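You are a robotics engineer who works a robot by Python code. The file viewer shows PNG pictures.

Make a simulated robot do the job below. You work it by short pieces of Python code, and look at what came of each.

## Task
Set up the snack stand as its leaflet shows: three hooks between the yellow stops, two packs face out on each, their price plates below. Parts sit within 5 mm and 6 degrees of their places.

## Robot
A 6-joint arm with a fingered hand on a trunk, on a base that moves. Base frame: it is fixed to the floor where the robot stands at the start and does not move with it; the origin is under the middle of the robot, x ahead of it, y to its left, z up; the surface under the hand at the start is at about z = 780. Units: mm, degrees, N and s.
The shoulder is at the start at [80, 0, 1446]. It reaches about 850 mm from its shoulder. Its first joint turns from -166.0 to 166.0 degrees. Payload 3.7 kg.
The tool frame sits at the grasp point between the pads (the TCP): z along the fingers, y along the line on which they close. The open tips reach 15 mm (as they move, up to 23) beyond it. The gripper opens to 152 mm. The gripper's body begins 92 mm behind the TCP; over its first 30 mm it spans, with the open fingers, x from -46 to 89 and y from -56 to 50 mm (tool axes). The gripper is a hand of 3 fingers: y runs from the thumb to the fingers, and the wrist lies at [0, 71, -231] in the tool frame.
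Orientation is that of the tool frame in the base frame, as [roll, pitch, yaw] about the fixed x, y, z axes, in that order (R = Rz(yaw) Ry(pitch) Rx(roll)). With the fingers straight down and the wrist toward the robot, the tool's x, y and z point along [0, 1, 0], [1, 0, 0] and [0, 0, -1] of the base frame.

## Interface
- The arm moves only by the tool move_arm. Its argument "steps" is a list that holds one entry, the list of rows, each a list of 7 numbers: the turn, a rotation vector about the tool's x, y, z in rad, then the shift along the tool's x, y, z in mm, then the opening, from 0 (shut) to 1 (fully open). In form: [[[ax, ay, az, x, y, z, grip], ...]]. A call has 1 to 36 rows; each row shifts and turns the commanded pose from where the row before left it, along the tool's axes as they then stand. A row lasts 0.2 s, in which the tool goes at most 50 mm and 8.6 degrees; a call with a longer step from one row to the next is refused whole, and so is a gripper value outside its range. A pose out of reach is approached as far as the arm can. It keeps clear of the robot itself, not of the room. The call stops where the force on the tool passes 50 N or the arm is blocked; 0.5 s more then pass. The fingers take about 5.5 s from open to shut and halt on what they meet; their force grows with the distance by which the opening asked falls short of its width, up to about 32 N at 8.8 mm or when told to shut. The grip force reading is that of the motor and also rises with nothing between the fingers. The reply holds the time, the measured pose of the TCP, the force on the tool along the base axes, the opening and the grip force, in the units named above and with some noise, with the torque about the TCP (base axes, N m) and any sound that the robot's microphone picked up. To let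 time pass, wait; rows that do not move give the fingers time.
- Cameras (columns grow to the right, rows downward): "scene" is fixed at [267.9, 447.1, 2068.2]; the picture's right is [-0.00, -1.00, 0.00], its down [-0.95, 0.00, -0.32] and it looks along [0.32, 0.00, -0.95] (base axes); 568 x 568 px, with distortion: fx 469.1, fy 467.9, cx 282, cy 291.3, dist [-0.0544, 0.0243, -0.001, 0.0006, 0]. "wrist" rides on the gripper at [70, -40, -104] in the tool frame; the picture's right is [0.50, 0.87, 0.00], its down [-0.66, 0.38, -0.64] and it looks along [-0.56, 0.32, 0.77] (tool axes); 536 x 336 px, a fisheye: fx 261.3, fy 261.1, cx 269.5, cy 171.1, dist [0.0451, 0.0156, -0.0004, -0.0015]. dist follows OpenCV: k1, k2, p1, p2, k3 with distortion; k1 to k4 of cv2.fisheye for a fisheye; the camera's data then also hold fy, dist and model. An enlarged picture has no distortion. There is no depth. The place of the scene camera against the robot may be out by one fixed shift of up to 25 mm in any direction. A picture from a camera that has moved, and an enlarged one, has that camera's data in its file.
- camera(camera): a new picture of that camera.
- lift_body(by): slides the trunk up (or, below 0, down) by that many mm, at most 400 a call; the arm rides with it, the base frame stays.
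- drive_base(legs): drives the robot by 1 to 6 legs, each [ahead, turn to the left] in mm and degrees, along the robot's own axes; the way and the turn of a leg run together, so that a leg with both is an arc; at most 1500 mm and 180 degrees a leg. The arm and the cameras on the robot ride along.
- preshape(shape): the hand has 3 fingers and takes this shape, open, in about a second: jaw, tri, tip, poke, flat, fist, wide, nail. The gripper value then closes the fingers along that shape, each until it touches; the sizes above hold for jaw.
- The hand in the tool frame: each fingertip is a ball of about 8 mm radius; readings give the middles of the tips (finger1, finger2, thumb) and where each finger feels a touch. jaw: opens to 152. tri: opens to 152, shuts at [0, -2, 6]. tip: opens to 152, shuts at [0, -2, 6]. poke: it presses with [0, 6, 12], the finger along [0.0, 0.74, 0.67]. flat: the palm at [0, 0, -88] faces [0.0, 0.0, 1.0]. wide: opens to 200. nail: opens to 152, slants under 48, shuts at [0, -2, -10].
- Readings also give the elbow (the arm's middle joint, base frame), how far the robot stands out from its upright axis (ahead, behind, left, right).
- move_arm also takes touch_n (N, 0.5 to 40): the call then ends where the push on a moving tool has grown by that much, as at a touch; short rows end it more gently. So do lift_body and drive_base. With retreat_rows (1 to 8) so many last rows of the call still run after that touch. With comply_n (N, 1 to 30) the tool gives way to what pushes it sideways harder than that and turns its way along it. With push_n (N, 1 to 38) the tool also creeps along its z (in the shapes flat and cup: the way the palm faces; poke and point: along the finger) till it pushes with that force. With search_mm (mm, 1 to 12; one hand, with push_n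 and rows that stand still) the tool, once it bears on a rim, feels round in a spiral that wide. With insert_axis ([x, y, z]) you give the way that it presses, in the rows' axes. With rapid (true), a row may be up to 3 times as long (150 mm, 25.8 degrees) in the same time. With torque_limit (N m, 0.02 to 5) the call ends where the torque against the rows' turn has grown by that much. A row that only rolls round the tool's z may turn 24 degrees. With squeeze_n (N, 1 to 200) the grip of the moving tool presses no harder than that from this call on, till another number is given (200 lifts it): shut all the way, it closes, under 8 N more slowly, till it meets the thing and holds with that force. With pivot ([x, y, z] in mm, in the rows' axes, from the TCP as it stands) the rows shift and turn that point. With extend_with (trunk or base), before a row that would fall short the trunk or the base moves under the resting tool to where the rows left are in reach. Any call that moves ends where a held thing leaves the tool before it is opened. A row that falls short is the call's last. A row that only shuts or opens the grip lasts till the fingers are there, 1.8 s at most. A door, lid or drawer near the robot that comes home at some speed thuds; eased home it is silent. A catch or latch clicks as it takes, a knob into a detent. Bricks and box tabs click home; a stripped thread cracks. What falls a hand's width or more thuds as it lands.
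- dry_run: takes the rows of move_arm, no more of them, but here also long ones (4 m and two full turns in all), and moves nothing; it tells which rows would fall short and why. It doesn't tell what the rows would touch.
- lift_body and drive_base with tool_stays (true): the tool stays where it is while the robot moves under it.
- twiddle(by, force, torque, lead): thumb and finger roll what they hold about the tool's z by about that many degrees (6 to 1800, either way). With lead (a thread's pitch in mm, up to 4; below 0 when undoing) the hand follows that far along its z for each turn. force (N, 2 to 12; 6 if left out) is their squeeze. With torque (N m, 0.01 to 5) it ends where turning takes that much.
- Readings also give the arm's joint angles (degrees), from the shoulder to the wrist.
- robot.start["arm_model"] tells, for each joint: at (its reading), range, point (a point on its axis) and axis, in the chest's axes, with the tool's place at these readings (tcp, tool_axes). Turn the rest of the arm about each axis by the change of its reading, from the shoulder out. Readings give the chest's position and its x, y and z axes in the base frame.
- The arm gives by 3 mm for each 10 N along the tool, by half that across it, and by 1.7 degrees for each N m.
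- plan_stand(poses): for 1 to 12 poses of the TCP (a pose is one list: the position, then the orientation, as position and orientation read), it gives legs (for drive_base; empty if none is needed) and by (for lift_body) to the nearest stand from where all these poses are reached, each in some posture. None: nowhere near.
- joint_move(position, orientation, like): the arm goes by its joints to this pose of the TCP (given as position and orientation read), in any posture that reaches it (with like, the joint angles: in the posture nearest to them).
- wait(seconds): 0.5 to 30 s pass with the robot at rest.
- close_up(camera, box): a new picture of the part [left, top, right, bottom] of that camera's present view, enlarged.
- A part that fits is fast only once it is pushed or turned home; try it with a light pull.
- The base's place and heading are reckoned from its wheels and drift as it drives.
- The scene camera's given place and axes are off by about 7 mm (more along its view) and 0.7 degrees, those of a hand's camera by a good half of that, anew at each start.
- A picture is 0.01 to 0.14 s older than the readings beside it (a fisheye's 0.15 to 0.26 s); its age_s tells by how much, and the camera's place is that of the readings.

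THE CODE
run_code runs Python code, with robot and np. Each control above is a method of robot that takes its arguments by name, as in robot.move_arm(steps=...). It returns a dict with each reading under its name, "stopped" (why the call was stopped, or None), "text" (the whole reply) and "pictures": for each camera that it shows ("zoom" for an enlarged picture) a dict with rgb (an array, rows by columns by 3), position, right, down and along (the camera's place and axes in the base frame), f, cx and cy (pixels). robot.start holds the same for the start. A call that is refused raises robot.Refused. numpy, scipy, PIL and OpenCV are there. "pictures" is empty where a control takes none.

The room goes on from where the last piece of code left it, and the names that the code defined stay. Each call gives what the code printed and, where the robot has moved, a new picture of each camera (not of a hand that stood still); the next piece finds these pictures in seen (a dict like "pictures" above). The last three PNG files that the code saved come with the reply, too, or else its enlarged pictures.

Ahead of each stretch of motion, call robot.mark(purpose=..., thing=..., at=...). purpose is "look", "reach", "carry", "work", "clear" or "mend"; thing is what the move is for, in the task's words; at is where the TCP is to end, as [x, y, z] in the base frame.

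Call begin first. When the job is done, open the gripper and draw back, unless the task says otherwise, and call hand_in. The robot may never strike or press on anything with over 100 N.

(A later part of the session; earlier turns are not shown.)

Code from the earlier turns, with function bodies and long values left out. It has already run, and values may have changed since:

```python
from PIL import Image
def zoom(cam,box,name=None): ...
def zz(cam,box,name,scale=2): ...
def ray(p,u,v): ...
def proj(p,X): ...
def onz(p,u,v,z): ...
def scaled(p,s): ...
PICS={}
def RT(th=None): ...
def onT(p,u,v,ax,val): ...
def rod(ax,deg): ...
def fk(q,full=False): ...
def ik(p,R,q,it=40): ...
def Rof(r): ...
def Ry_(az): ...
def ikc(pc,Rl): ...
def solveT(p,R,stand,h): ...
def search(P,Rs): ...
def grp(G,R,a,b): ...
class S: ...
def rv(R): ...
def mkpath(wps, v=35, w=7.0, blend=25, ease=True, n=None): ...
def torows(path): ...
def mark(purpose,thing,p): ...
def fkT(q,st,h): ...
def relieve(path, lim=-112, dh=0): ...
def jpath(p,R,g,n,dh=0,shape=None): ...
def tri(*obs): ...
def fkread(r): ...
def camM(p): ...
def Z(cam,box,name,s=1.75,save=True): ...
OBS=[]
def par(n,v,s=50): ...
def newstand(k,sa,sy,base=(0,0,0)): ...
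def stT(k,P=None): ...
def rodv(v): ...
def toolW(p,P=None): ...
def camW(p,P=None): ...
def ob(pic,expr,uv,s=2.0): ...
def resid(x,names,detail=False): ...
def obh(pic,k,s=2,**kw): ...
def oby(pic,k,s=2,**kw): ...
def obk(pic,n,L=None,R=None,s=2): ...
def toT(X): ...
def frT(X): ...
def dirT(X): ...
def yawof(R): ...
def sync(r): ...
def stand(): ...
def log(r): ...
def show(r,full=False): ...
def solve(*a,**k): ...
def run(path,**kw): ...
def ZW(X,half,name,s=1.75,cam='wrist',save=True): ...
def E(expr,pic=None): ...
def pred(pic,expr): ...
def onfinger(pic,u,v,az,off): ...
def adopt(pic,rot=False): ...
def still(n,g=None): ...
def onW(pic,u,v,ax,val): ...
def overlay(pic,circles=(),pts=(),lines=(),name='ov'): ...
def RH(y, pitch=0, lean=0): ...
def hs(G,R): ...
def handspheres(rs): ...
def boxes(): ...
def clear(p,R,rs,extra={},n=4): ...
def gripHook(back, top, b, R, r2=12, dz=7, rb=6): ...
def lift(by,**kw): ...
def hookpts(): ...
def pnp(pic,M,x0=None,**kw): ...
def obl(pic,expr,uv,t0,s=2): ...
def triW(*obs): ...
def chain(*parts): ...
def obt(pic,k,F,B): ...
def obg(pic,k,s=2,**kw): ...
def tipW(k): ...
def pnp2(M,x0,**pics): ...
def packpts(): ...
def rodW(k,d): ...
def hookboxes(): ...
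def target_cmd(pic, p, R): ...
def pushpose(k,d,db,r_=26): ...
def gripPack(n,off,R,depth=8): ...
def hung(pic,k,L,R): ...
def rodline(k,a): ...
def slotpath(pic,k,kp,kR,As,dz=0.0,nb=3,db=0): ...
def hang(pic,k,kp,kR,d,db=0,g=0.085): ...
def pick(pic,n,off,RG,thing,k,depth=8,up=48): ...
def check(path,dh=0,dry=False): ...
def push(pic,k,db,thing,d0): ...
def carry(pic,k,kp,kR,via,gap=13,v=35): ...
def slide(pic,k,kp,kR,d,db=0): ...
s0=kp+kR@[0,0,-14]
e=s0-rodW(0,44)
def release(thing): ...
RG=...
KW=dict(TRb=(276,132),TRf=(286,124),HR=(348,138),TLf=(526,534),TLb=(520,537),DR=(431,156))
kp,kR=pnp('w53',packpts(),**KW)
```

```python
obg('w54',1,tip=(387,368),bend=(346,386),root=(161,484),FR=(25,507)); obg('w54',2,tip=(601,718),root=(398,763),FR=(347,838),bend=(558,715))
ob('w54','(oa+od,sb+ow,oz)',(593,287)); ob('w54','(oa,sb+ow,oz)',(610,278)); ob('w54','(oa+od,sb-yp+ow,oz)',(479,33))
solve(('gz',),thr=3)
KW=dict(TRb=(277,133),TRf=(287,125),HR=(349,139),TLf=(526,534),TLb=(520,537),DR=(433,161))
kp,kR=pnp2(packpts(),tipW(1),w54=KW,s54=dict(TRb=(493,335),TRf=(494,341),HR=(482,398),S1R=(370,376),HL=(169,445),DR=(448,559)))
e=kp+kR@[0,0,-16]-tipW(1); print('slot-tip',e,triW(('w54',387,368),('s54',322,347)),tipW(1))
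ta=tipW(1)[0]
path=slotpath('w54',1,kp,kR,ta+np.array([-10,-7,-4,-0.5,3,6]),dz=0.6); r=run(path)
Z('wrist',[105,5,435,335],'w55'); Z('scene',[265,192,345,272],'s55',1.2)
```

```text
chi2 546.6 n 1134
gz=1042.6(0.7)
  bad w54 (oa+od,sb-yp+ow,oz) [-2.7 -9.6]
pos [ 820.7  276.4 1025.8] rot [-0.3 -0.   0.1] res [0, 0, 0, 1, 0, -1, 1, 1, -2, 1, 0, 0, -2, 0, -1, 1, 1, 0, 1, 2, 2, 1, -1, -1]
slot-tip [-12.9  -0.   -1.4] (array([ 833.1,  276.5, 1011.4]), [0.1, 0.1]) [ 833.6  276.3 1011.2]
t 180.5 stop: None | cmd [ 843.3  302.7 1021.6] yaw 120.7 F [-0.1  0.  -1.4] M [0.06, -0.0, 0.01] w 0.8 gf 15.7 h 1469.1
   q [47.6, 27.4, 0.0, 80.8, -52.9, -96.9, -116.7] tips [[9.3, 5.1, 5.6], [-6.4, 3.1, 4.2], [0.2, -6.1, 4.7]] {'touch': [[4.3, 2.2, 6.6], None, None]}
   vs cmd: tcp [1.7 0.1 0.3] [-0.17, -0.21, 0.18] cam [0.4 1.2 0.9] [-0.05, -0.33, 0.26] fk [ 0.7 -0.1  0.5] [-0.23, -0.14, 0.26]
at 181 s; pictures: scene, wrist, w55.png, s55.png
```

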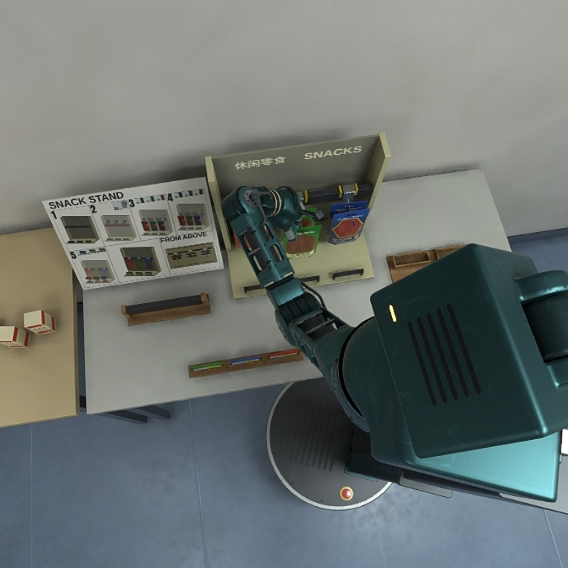

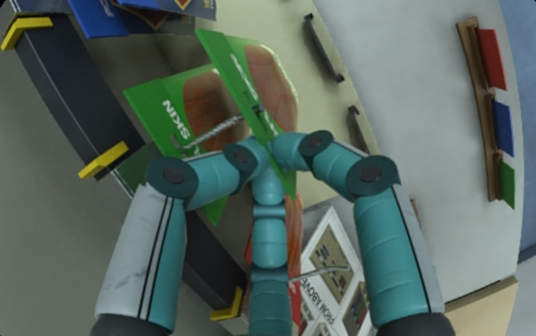

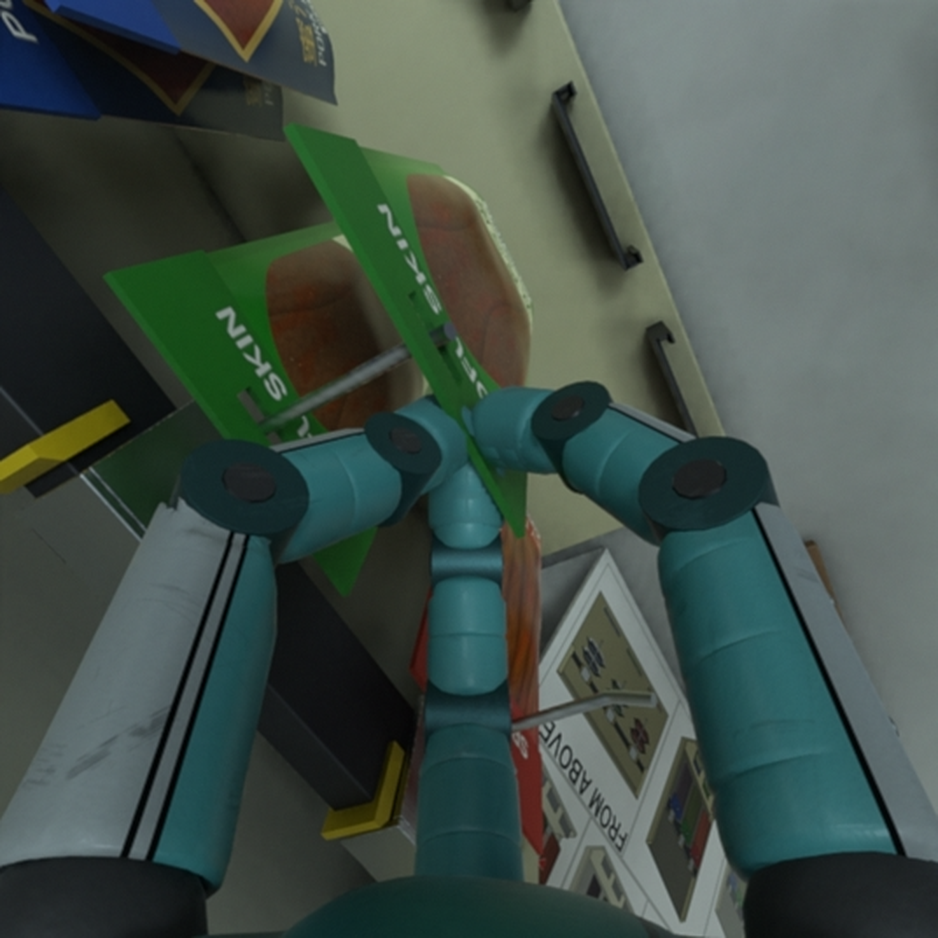

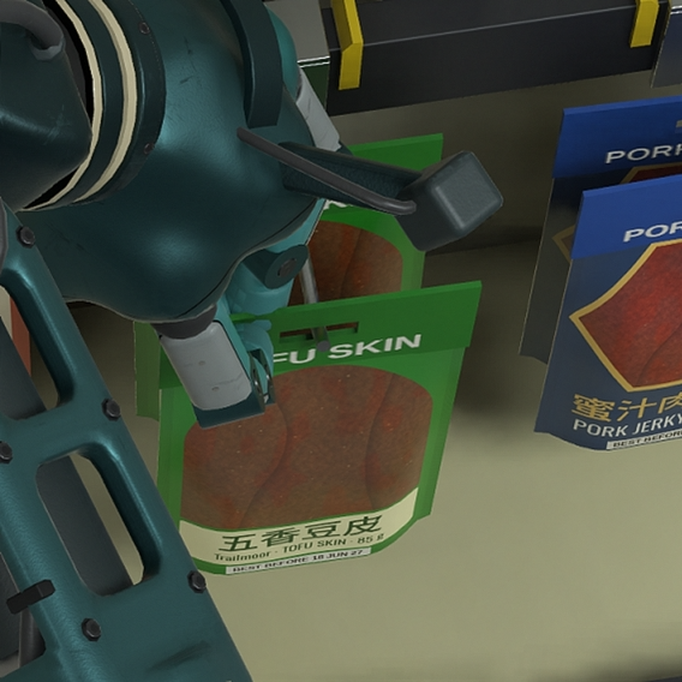

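```python
OBS[:]=[o for o in OBS if not (o[0]=='w54' and 'sb-yp+ow' in o[1])]
obg('w55',1,tip=(450,332),FR=(82,476)); obg('w55',2,tip=(656,702),FR=(398,825),bend=(610,700))
ob('w55','(oa+od,sb+ow,oz)',(625,271)); ob('w55','(oa,sb+ow,oz)',(643,262))
solve(('gz',),thr=3)
KW=dict(TRb=(282,130),TRf=(292,122),HR=(354,140),TLf=(526,535),TLb=(520,538),DR=(438,166))
kp,kR=pnp2(packpts(),kp,w55=KW,s55=dict(TRb=(481,280),TRf=(482,286),HR=(470,346),S1R=(358,322),HL=(158,389),DR=(431,514)))
s0=kp+kR@[0,0,-16]; print('slot-rod',s0-rodline(1,s0[0]),s0[0]-ta)
kR2=rodv(rv(kR)*0.3); kp2=s0+[0.5,0,0.4]-kR2@[0,0,-16]
r=slide('w55',1,kp2,kR2,46,db=-0.5)
Z('wrist',[105,5,435,335],'w56'); Z('scene',[262,182,342,262],'s56',1.2)
```

```text
chi2 520.7 n 1146
gz=1042.5(0.7)
pos [ 838.7  276.5 1026.1] rot [ 0.7  0.1 -0.3] res [-2, 1, -2, 1, -1, -2, 1, 1, -2, 2, 0, -2, -1, 2, -1, 3, 0, 2, 1, 2, 1, 2, -2, -1]
slot-rod [0.  0.3 0.8] 5.0261678162881935
t 183.0 stop: None | cmd [ 869.6  302.  1015.4] yaw 120.7 F [-0.2  0.4 -0.9] M [0.0, 0.01, -0.03] w 0.8 gf 15.9 h 1469.1
   q [48.5, 31.8, 0.0, 71.9, -52.4, -93.4, -113.6] tips [[9.3, 5.1, 5.6], [-6.4, 3.1, 4.2], [0.2, -6.1, 4.7]] {'touch': [[4.4, 1.7, 6.3], None, None]}
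   vs cmd: tcp [0.9 1.7 0.6] [0.02, -0.18, 0.2] cam [1.  1.5 1.4] [0.08, -0.28, 0.28] fk [0.3 1.4 1.5] [-0.04, -0.2, 0.21]
at 183 s; pictures: scene, wrist, w56.png, s56.png
```

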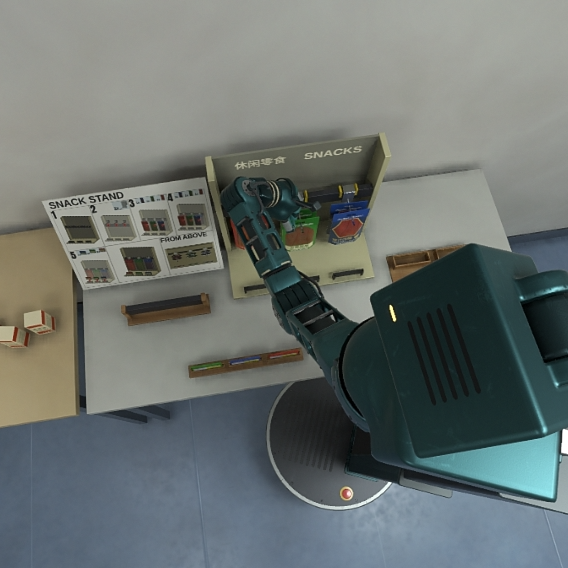

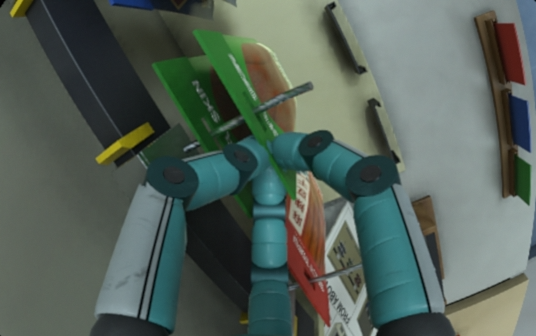

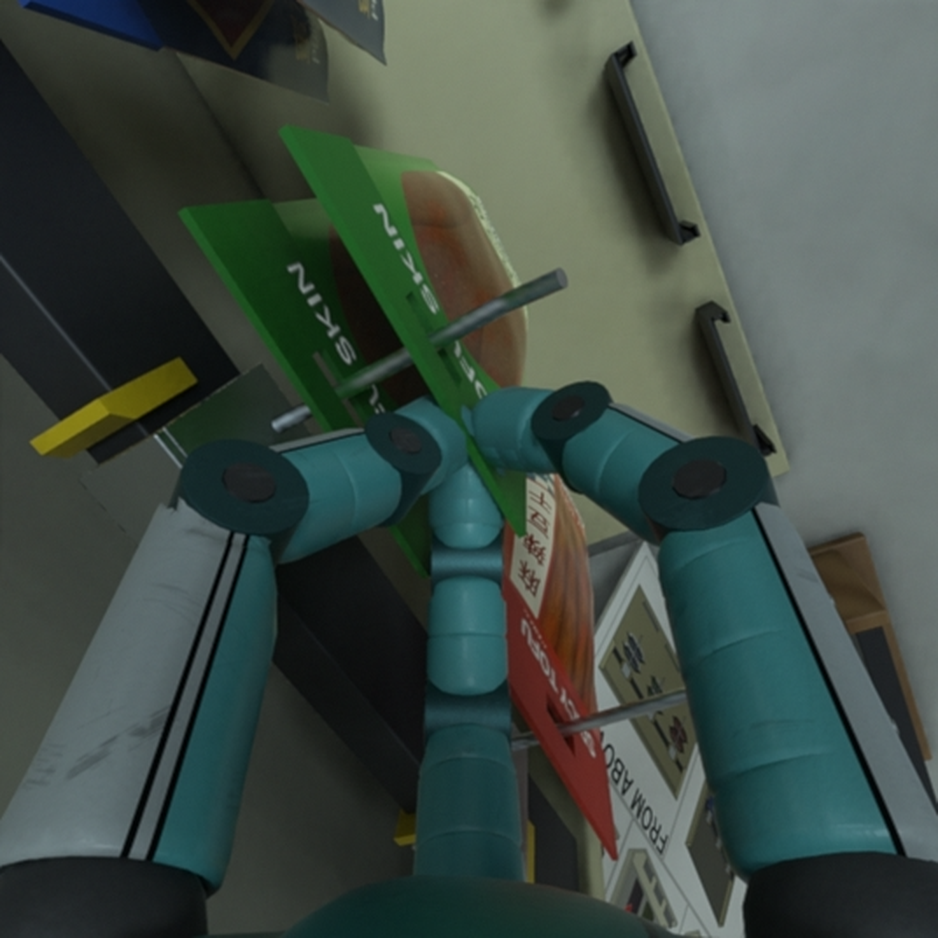

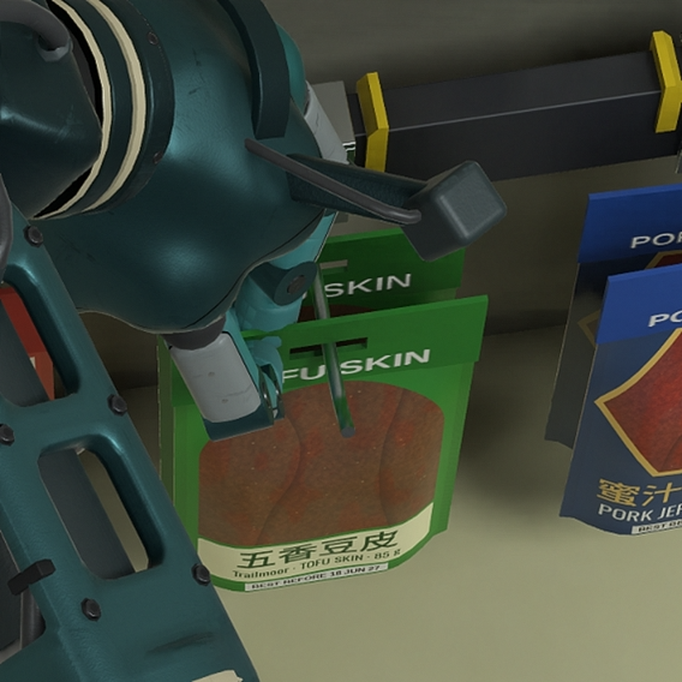

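```python
obg('w56',1,tip=(561,278),FR=(155,433),root=(275,425),DR=(262,363))
ob('w56','(oa+od,sb+ow,oz)',(680,246)); ob('w56','(oa,sb+ow,oz)',(700,236)); ob('w56','(sf,sb+sw,sz)',(790,468),3)
solve(('gz',),thr=3)
KW=dict(TRb=(277,132),TRf=(287,124),HR=(349,138),TLf=(526,534),TLb=(520,537),DR=(433,161))
kp,kR=pnp2(packpts(),kp,w56=KW,s56=dict(TRb=(487,294),TRf=(488,301),HR=(477,361),S1R=(368,336),DR=(447,528)))
s0=kp+kR@[0,0,-14]; e=s0-rodW(1,44); print('slot-rod',e)
st,h=stand(); res=[]
for y in (120,115,110,105):
    for pitch in (0,-5,5):
        best=[]
        for lean in range(-40,41,5):
            R=RH(y,pitch,lean); K=gripPack('FR',30,R); o=[solveT(K+[0,0,dz],R,st,h) for dz in (0,35)]
            best.append((round(float(min(x[0] for x in o)),1),lean,o[0][1].round().tolist()))
        print(y,pitch,sorted(best,reverse=True)[:2],[b[0] for b in best if b[1] in(-10,0,10)])
```

```text
chi2 523.4 n 1160
gz=1042.5(0.7)
pos [ 866.2  276.6 1019.9] rot [-0.2 -0.1  0.2] res [0, 0, 0, 1, 0, -1, 1, 0, -2, 0, 0, -1, -1, 0, 0, -1, 2, -1, 0, 1, -2, -1]
slot-rod [-1.4  0.1 -0.3]
120 0 [(19.9, -40, [116.0, 1.0, 0.0, 89.0, -58.0, -25.0, -139.0]), (9.6, -35, [117.0, 2.0, 0.0, 91.0, -42.0, -28.0, -153.0])] [-7.8, -6.1, -5.5]
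120 -5 [(16.5, -40, [114.0, 2.0, 0.0, 88.0, -57.0, -28.0, -143.0]), (7.9, -35, [115.0, 4.0, 0.0, 89.0, -44.0, -32.0, -156.0])] [-8.0, -7.5, -6.7]
120 5 [(23.8, -40, [117.0, -1.0, 0.0, 89.0, -60.0, -21.0, -133.0]), (11.2, -35, [119.0, 1.0, 0.0, 92.0, -39.0, -24.0, -151.0])] [-6.5, -5.0, -4.2]
115 0 [(30.3, -40, [115.0, 1.0, 0.0, 88.0, -65.0, -28.0, -128.0]), (19.5, -35, [116.0, 2.0, 0.0, 90.0, -49.0, -30.0, -143.0])] [-2.0, -4.1, -5.5]
115 -5 [(26.4, -40, [113.0, 2.0, 0.0, 87.0, -64.0, -31.0, -133.0]), (17.2, -35, [114.0, 4.0, 0.0, 89.0, -50.0, -34.0, -145.0])] [-1.6, -3.3, -4.0]
115 5 [(34.8, -40, [116.0, -0.0, 0.0, 89.0, -67.0, -24.0, -122.0]), (21.9, -35, [118.0, 1.0, 0.0, 91.0, -48.0, -27.0, -139.0])] [-2.7, -5.4, -7.4]
110 0 [(39.4, -40, [114.0, 2.0, 0.0, 87.0, -70.0, -31.0, -120.0]), (28.6, -35, [115.0, 3.0, 0.0, 89.0, -55.0, -33.0, -133.0])] [4.5, 1.7, 0.3]
110 -5 [(35.3, -40, [112.0, 3.0, 0.0, 86.0, -69.0, -34.0, -125.0]), (26.0, -35, [113.0, 4.0, 0.0, 88.0, -56.0, -36.0, -136.0])] [4.7, 2.4, 1.3]
110 5 [(44.1, -40, [115.0, 0.0, 0.0, 88.0, -71.0, -28.0, -114.0]), (31.5, -35, [117.0, 1.0, 0.0, 90.0, -54.0, -30.0, -130.0])] [4.0, 1.0, -1.4]
105 0 [(47.3, -40, [113.0, 2.0, 0.0, 86.0, -73.0, -35.0, -112.0]), (36.8, -35, [114.0, 3.0, 0.0, 88.0, -60.0, -36.0, -125.0])] [10.9, 7.5, 5.6]
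105 -5 [(43.2, -40, [111.0, 3.0, 0.0, 85.0, -73.0, -37.0, -117.0]), (34.0, -35, [112.0, 5.0, 0.0, 87.0, -61.0, -39.0, -128.0])] [11.0, 8.0, 6.5]
105 5 [(49.8, -40, [114.0, 1.0, 0.0, 87.0, -74.0, -32.0, -107.0]), (39.9, -35, [116.0, 2.0, 0.0, 90.0, -59.0, -33.0, -121.0])] [10.7, 6.9, 4.6]
at 183 s; pictures: none, as the robot has not moved
```

```python
RG=RH(108,0,2); K=gripPack('FR',28,RG,7)
def topath(): return mkpath([(S.cp+[-60,-40,8],None,0.14),(K+[25,45,45],RG,0.26),(K+[3.5,0,27],None,None)],v=42,blend=45)
pl=chain(lambda:mkpath([(S.cp+[-0.8,0,24],None,None)],v=10),topath,lambda:mkpath([(K,None,None)],v=12),lambda:mkpath([(K+[0,0,38],None,None)],v=14))
check(pl,dry=True)
r=release('green pack'); S.cp=S.mp.copy()
mark('reach','red pack',K)
path=topath(); check(path); print(min(clear(p,R,(22,)*3,hookboxes())[0][1] for p,R,g in path))
r=run(path)
Z('wrist',[120,0,420,300],'w57',1.4); Z('scene',[258,180,338,260],'s57',1.3)
for n in ('FR',): print(n,pred('w57','(ka%s,kb%s+kw,kz)'%(n,n)),pred('w57','(ka%s,kb%s-kw,kz)'%(n,n)))
```

```text
rows 29 min margin 3.5 at row 28 [ 126.8   23.3    0.    86.7   -6.8  -72.6 -168.5] last [ 126.8   23.3    0.    86.7   -6.8  -72.6 -168.5] 490
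every row is in reach
t 185.6 stop: None | cmd [ 868.8  302.  1039.4] yaw 120.7 F [-0.1 -1.  -0.1] M [-0.02, -0.04, -0.01] w 12.8 gf 0.1 h 1469.1
   q [48.5, 32.3, 0.0, 75.9, -52.7, -96.2, -117.2] tips [[11.8, 7.3, 6.6], [-11.6, 7.4, 6.0], [0.1, -15.8, 6.4]] {}
   vs cmd: tcp [0.9 1.8 0.5] [-0.11, -0.14, 0.22] cam [ 0.5  1.9 -0.3] [0.01, -0.24, 0.25] fk [-0.   1.1 -0. ] [-0.04, -0.16, 0.18]
rows 15 min margin 4.2 at row 14 [ 126.3   23.2    0.    84.4   -7.2  -70.3 -167.8] last [ 126.3   23.2    0.    84.4   -7.2  -70.3 -167.8] 497
(19.4, 'f150.2')
t 189.0 stop: None | cmd [ 618.7 -153.5  982.3] yaw 108.0 F [ 0.3 -1.  -0.9] M [0.0, 0.01, -0.01] w 39.6 gf 0.0 h 1469.1
   q [126.7, 23.4, 0.0, 84.3, -6.5, -70.1, -168.3] tips [[23.6, 13.5, 6.0], [-23.7, 13.7, 6.3], [-0.2, -27.6, 6.0]] {}
   vs cmd: tcp [ 1.3 -2.3  0.9] [0.15, -0.46, 0.28] cam [-0.8 -1.4  0.6] [0.1, -0.44, 0.2] fk [-0.3 -1.8  0.9] [0.1, -0.39, 0.26]
FR [430.  403.5] [166.6 150.2]
at 189 s; pictures: scene, wrist, w57.png, s57.png
```

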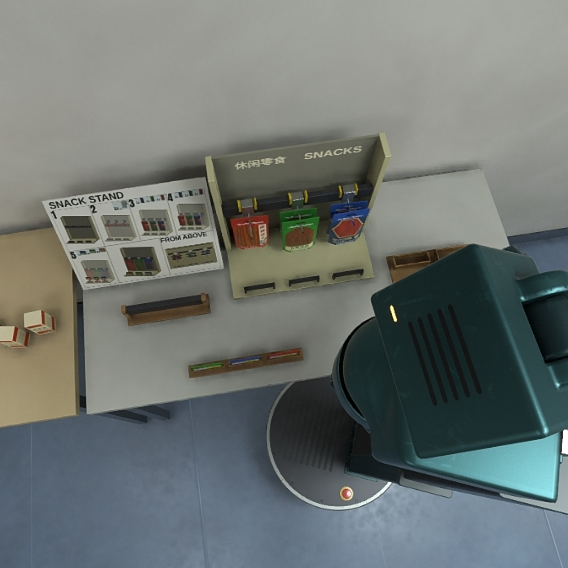

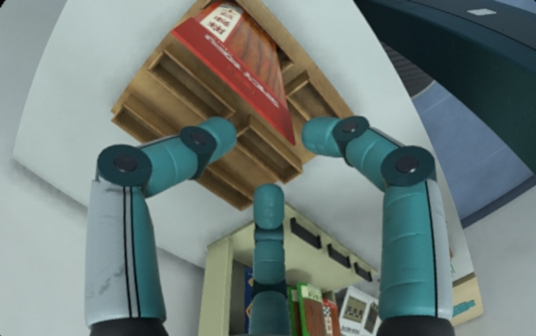

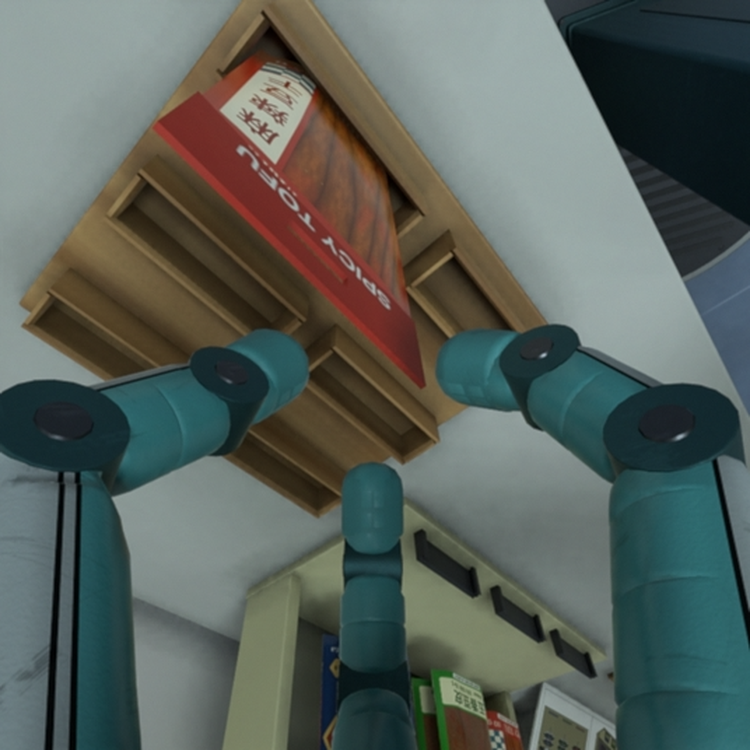

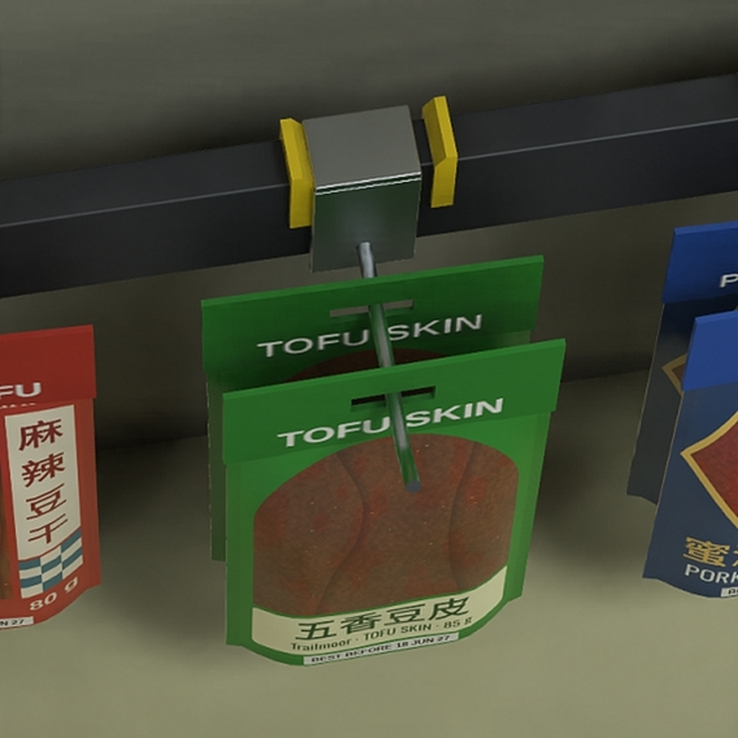

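```python
hung('s57',1,(201,299),(544,255)); hung('s57',1,(222,393),(566,338))
NOI=[3.0,0.4]
obk('w57','FR',(423,387),(155,125)); ob('w57','(sf,sb+sw,sz)',(606,654),3); ob('w57','(oa+od,sb-yp+ow,oz)',(473,598)); ob('w57','(oa+od,sb+ow,oz)',(539,644))
NOI=[1.0,0.15]
solve(('kz','kaFR','kbFR'),thr=3)
kp,kR=pnp('w57',packpts(),TRb=(152,128),TRf=(158,122),HR=(197,90),TLf=(426,386),TLb=(421,389),HL=(413,318))
print(E('(kaFR,kbFR,kz)'),toolW(PICS['w57'])[0],S.cp)
RG=RH(109,0,2)
p,R=target_cmd('w57',gripPack('FR',28.5,RG,8),RG); print('move',p-S.cp,rv(R@S.cR.T))
path=chain(lambda:mkpath([(p+[3.5,0,0],R,None)],v=12),lambda:[(p+[x,0,0],R,0.0) for x in (3,2.3,1.5,0.8,0,0,0)]); check(path)
check(chain(lambda:path,lambda:mkpath([(S.cp+[0,0,40],None,None)],v=12)))
```

```text
hook 1 from face 18.6 side 2.8 yaw -1.1 width 96.6
hook 1 from face 46.7 side 1.7 yaw 0.8 width 96.7
chi2 528.9 n 1170
kz=956.5(0.7), kaFR=612.0(0.6), kbFR=-181.4(0.6)
w57 pos [ 611.9 -181.3  956.4] rel [ -7.3 -30.6 -29.1] rot(roll,pitch,yaw) [-1.1  0.5 -0.3] sd [0.3 0.2 0.7 0.5 0.6 0.3] res 3.3
[ 612.  -181.4  956.5] [ 619.2 -150.6  985.5] [ 618.7 -153.5  982.3]
move [ -4.   -2.5 -31.3] [-0.4  0.5  0.8]
rows 12 min margin 3.7 at row 9 [ 126.7   22.4    0.    78.8   -7.3  -63.7 -168.3] last [ 126.7   22.4    0.    78.8   -7.3  -63.7 -168.3] 513
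rows 17 min margin 2.6 at row 16 [ 126.7   23.4    0.    86.    -6.9  -71.8 -169.4] last [ 126.7   23.4    0.    86.    -6.9  -71.8 -169.4] 492
at 189 s; pictures: none, as the robot has not moved
```

```python
import inspect
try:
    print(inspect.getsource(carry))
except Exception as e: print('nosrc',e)
import dis
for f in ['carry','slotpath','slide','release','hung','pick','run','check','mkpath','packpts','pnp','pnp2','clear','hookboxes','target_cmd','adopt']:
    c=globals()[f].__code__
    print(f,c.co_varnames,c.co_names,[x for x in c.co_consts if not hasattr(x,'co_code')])
print(path[0],path[-1])
print(packpts())
Z('wrist',[0,0,536,336],'tmpw')
```

```text
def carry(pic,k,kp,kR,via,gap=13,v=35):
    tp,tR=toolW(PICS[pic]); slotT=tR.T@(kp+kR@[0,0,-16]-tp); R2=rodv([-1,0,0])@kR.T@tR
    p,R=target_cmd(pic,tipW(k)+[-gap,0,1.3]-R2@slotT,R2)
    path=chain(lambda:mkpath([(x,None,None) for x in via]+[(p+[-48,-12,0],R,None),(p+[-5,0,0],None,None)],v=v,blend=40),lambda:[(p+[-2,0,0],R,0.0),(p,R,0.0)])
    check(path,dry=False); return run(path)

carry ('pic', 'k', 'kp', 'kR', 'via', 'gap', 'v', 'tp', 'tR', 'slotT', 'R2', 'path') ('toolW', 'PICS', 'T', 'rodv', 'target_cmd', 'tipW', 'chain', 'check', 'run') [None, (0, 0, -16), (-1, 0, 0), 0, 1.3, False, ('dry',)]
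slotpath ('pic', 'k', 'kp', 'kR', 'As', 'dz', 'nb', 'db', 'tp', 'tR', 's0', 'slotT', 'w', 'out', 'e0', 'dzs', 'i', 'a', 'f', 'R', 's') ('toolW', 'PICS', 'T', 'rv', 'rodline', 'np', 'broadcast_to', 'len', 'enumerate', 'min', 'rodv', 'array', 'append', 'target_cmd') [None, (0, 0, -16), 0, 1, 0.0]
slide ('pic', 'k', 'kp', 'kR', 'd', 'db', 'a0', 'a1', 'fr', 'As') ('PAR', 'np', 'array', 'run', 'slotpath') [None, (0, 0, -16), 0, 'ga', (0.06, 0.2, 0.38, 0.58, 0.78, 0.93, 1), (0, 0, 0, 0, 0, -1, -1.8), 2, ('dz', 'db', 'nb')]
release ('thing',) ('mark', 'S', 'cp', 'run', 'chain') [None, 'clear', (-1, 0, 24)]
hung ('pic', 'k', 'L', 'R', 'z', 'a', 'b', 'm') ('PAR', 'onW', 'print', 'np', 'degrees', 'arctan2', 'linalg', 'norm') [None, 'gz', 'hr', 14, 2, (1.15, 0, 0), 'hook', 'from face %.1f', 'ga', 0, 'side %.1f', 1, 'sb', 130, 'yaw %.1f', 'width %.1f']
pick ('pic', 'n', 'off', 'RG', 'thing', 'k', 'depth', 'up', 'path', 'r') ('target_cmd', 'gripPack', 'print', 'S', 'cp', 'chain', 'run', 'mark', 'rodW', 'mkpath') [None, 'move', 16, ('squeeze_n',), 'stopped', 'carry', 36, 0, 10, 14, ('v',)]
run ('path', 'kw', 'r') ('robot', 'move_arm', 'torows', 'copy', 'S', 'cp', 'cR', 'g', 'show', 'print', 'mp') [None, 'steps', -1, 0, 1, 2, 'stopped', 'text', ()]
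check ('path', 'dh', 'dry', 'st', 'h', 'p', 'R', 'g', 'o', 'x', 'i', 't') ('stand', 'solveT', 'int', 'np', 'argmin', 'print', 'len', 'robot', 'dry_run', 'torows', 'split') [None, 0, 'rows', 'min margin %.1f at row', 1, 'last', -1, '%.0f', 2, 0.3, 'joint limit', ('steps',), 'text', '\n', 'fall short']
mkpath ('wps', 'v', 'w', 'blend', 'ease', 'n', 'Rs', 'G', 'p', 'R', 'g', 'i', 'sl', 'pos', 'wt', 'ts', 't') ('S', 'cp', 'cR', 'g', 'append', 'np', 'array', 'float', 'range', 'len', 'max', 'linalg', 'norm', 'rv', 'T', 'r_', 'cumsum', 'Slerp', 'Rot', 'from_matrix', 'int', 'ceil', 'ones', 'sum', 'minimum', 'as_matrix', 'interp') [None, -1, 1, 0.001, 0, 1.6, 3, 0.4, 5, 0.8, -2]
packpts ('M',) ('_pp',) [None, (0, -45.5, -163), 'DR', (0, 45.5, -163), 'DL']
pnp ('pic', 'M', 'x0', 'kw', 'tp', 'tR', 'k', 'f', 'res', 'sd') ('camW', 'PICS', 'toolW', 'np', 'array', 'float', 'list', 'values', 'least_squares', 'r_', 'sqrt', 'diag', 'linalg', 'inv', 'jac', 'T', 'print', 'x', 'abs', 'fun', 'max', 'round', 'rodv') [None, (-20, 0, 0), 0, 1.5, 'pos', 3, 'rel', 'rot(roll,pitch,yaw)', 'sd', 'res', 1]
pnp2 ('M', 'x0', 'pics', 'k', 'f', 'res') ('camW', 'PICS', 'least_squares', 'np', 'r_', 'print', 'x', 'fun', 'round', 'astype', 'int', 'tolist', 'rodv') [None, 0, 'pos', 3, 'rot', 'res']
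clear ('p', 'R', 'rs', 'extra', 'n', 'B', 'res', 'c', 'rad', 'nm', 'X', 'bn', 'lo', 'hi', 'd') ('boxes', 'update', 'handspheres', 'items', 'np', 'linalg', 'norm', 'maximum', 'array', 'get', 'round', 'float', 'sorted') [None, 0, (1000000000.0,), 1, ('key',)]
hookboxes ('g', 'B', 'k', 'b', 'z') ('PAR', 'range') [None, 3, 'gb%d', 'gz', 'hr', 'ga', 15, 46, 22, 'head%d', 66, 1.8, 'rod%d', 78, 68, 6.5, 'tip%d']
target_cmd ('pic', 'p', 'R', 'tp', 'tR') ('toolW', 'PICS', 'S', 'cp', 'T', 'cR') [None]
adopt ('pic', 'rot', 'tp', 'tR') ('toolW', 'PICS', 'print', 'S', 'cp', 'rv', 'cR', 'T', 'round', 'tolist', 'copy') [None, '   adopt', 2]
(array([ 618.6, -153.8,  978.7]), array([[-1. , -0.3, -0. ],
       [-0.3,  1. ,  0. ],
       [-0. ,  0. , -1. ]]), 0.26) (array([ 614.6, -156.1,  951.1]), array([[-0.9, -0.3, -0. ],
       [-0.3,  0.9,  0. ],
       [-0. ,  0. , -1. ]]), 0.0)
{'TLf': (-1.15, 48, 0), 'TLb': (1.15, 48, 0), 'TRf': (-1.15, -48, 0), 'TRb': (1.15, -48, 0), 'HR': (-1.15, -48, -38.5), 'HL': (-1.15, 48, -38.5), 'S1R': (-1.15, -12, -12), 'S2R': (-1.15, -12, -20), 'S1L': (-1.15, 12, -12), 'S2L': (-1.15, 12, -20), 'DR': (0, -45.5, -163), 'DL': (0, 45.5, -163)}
at 189 s; pictures: tmpw.png
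```

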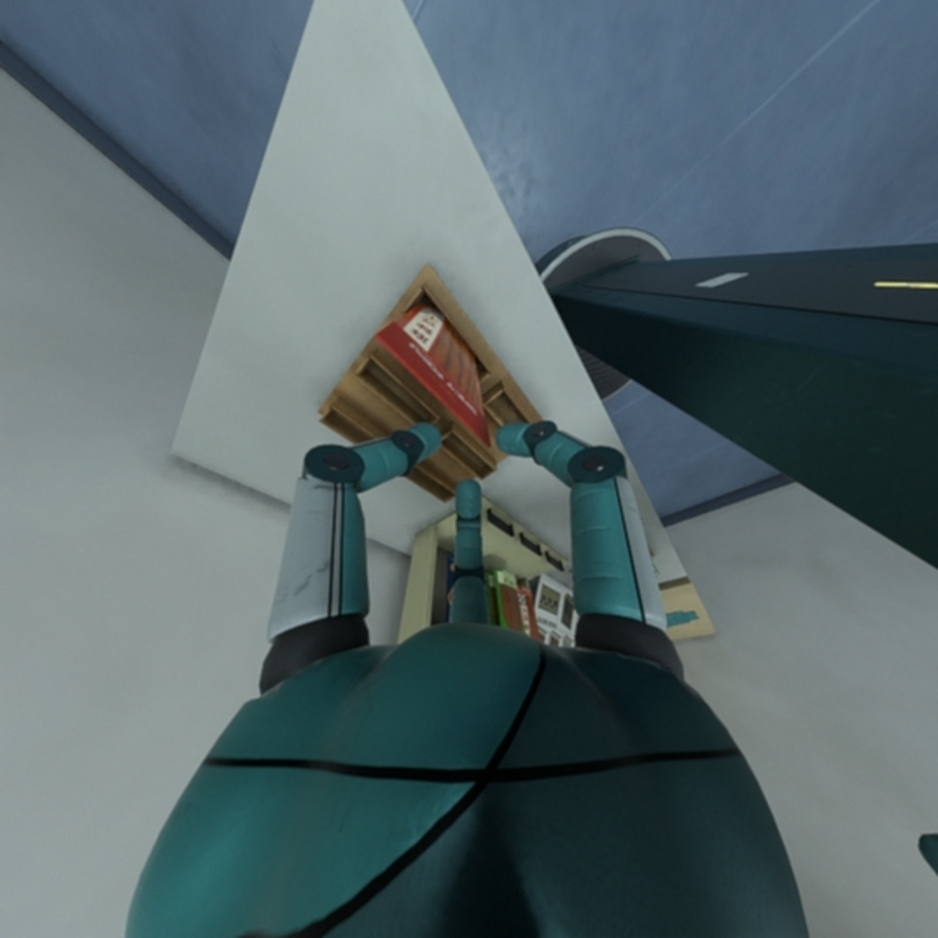

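```python
mark('reach','red pack',path[-1][0])
r=run(path,squeeze_n=16)
if not r['stopped']:
    mark('carry','red pack',rodW(2,41)+[0,28,10])
    p2=mkpath([(S.cp+[0,0,42],None,None)],v=12); check(p2)
    r=run(p2)
Z('wrist',[105,5,435,335],'w58');
```

```text
t 193.7 stop: None | cmd [ 614.6 -156.1  951.1] yaw 108.8 F [-0.3 -0.   0.2] M [-0.03, -0.04, 0.08] w 0.3 gf 16.4 h 1469.1
   q [127.1, 22.7, 0.0, 78.6, -6.9, -63.4, -168.7] tips [[9.7, 5.1, 6.0], [-5.2, 2.9, 4.2], [-0.2, -7.7, 6.8]] {'mean force': [0.65, 0.5, 0.29], 'touch': [[3.9, 3.1, 4.5], None, [0.9, -3.5, 6.7]]}
   vs cmd: tcp [-0.4 -1.1  1. ] [-0.15, -0.19, 0.11] cam [-0.7 -1.4  1.1] [-0.05, -0.31, 0.02] fk [-0.7 -2.5  1.3] [-0.14, -0.22, 0.06]
rows 6 min margin 2.5 at row 5 [ 126.8   23.5    0.    86.2   -6.8  -72.1 -169.5] last [ 126.8   23.5    0.    86.2   -6.8  -72.1 -169.5] 491
t 195.3 stop: None | cmd [ 614.6 -156.1  993.1] yaw 108.8 F [-0.6  0.  -0.4] M [0.03, 0.04, 0.0] w 0.3 gf 16.5 h 1469.1
   q [127.2, 23.6, 0.0, 86.4, -6.5, -72.0, -169.8] tips [[9.7, 5.1, 6.0], [-5.2, 2.9, 4.2], [-0.3, -6.0, 6.1]] {'touch': [[3.2, 2.4, 5.1], None, None]}
   vs cmd: tcp [-1.8 -1.4  1.2] [-0.06, -0.16, -0.09] cam [-3.1 -2.4  1.2] [-0.01, -0.2, -0.02] fk [-2.  -2.5  1.5] [-0.17, -0.22, -0.04]
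at 195 s; pictures: scene, wrist, w58.png
```

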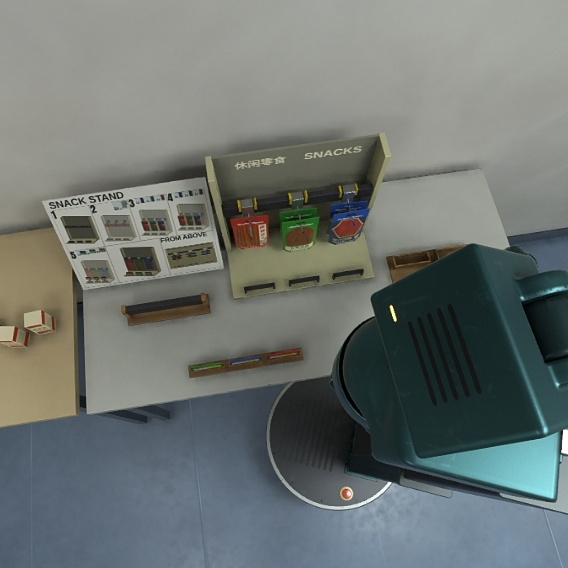

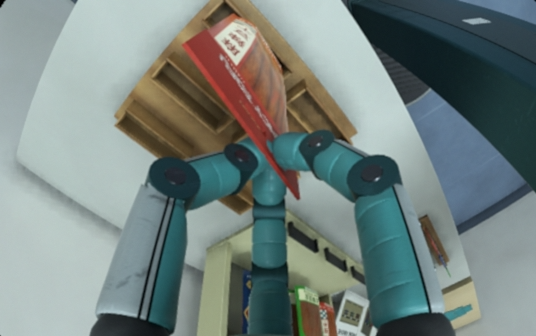

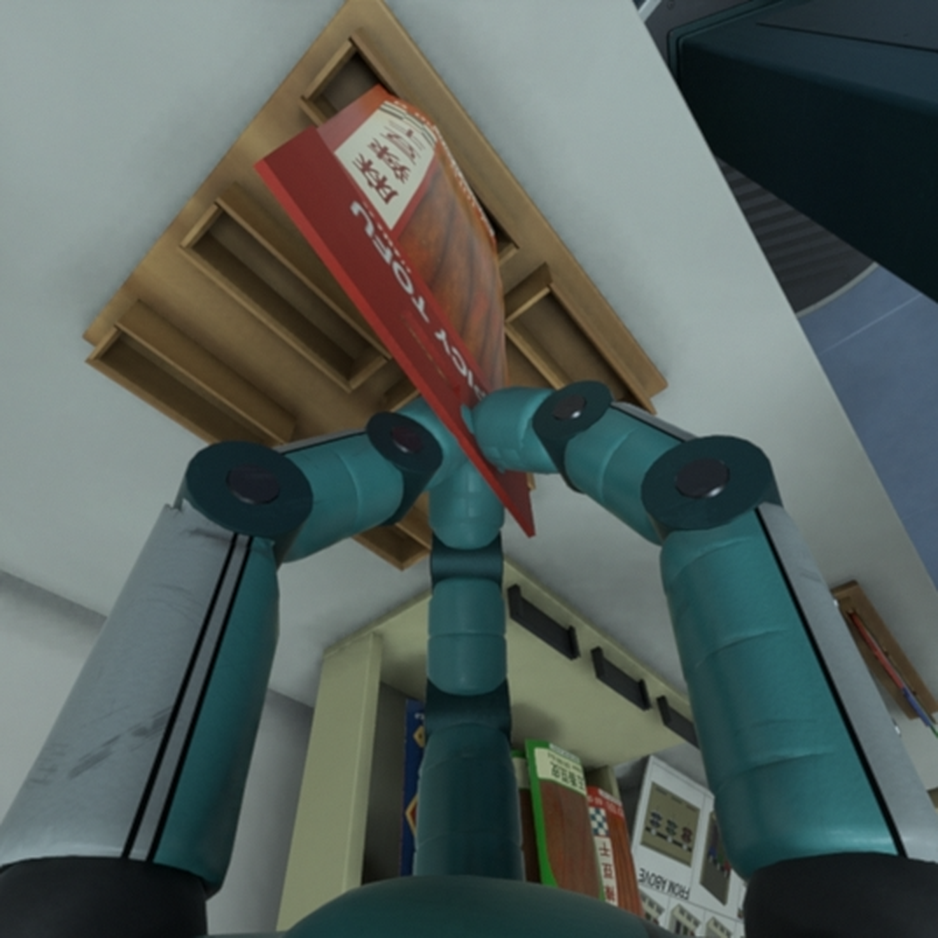

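```python
def crops(name,pts,half=40,sc=5,out='crop.png'):
    im=Image.fromarray(PICS[name]['rgb']); from PIL import ImageDraw
    W=Image.new('RGB',(2*half*sc*min(len(pts),3),2*half*sc*((len(pts)+2)//3)))
    for i,(u,v) in enumerate(pts):
        u=int(u);v=int(v)
        c=im.crop((u-half,v-half,u+half,v+half)).resize((2*half*sc,2*half*sc),Image.BICUBIC); d=ImageDraw.Draw(c)
        for t in range((u-half)//10*10+10,u+half,10):
            d.line([((t-u+half+.5)*sc,0),((t-u+half+.5)*sc,8)],fill='yellow'); d.text(((t-u+half)*sc-8,10),str(t),fill='yellow')
        for t in range((v-half)//10*10+10,v+half,10):
            d.line([(0,(t-v+half+.5)*sc),(8,(t-v+half+.5)*sc)],fill='yellow'); d.text((10,(t-v+half)*sc-4),str(t),fill='yellow')
        W.paste(c,((i%3)*2*half*sc,(i//3)*2*half*sc))
    W.save(out)
crops('w58',[(262,165),(318,128),(380,90),(530,530)],half=30,sc=6)
kp,kR=pnp('w58',packpts(),TRb=(255,166),TRf=(263,160),HR=(316,126),TLf=(536,533),TLb=(530,538),DR=(379,85))
```

```text
w58 pos [ 603.1 -180.9  997.8] rel [ -8.4 -22.4   3.5] rot(roll,pitch,yaw) [  2.8  -0.4 -10.2] sd [0.2 0.1 0.4 0.2 0.2 0.2] res 2.3
at 195 s; pictures: crop.png
```

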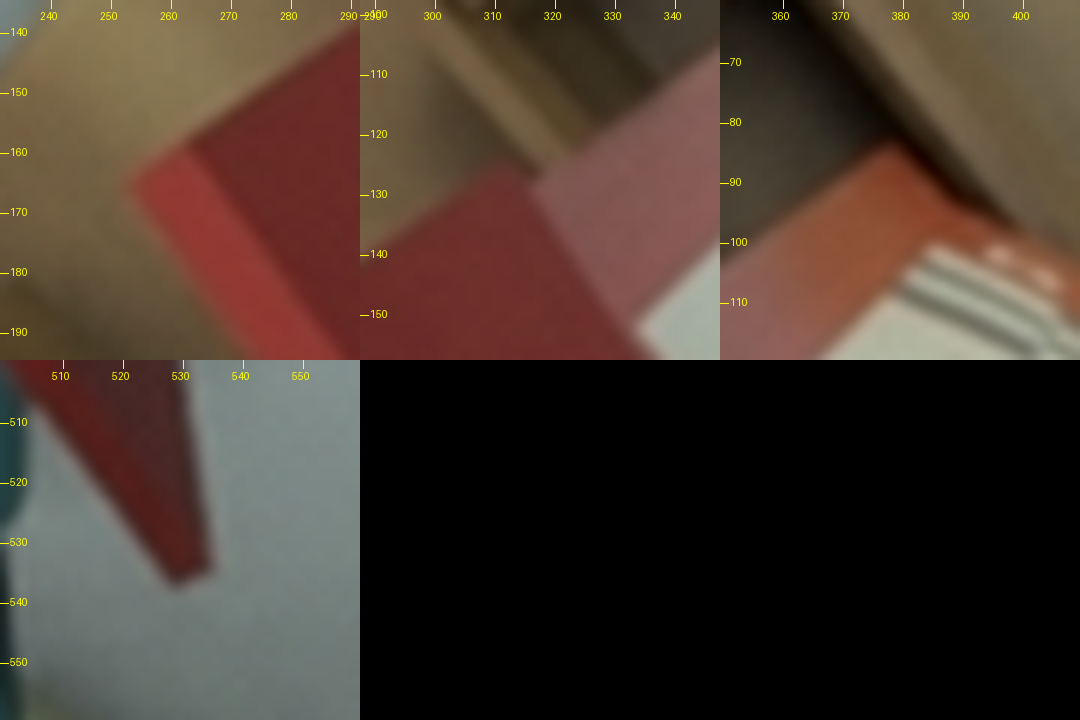

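```python
kp,kR=pnp('w58',packpts(),TRb=(252.7,165.3),TRf=(262.5,158.3),HR=(311.5,123.7),TLf=(535.3,535),TLb=(528.7,538),DR=(378,82.5))
r=carry('w58',2,kp,kR,[S.cp+[60,150,18]])
Z('wrist',[105,5,435,335],'w59'); Z('scene',[215,195,295,275],'s59');
```

```text
w58 pos [ 603.1 -181.2  998.5] rel [ -8.5 -22.7   4.2] rot(roll,pitch,yaw) [  2.5  -0.4 -10.4] sd [0.2 0.1 0.4 0.2 0.2 0.2] res 1.5
rows 23 min margin 3.8 at row 0 [ 125.3   22.1    0.    88.8   -7.7  -73.5 -168.2] last [  37.5   32.2    0.    76.7  -43.1 -105.1 -104.4] 519
t 200.4 stop: None | cmd [ 828.   431.4 1021.5] yaw 119.2 F [-0.1  0.2 -0.6] M [0.03, 0.02, -0.02] w 0.3 gf 15.9 h 1469.1
   q [37.8, 31.7, 0.0, 77.0, -43.2, -104.6, -104.4] tips [[9.3, 5.1, 5.0], [-5.2, 2.9, 4.2], [-0.3, -6.0, 6.1]] {'touch': [[3.7, 1.5, 5.5], None, None]}
   vs cmd: tcp [ 0.2 -1.  -2.1] [-0.08, -0.1, 0.14] cam [ 0.4 -2.1 -3. ] [-0.01, -0.19, 0.06] fk [ 0.2 -2.8 -2.3] [-0.07, -0.21, 0.05]
at 200 s; pictures: scene, wrist, w59.png, s59.png
```

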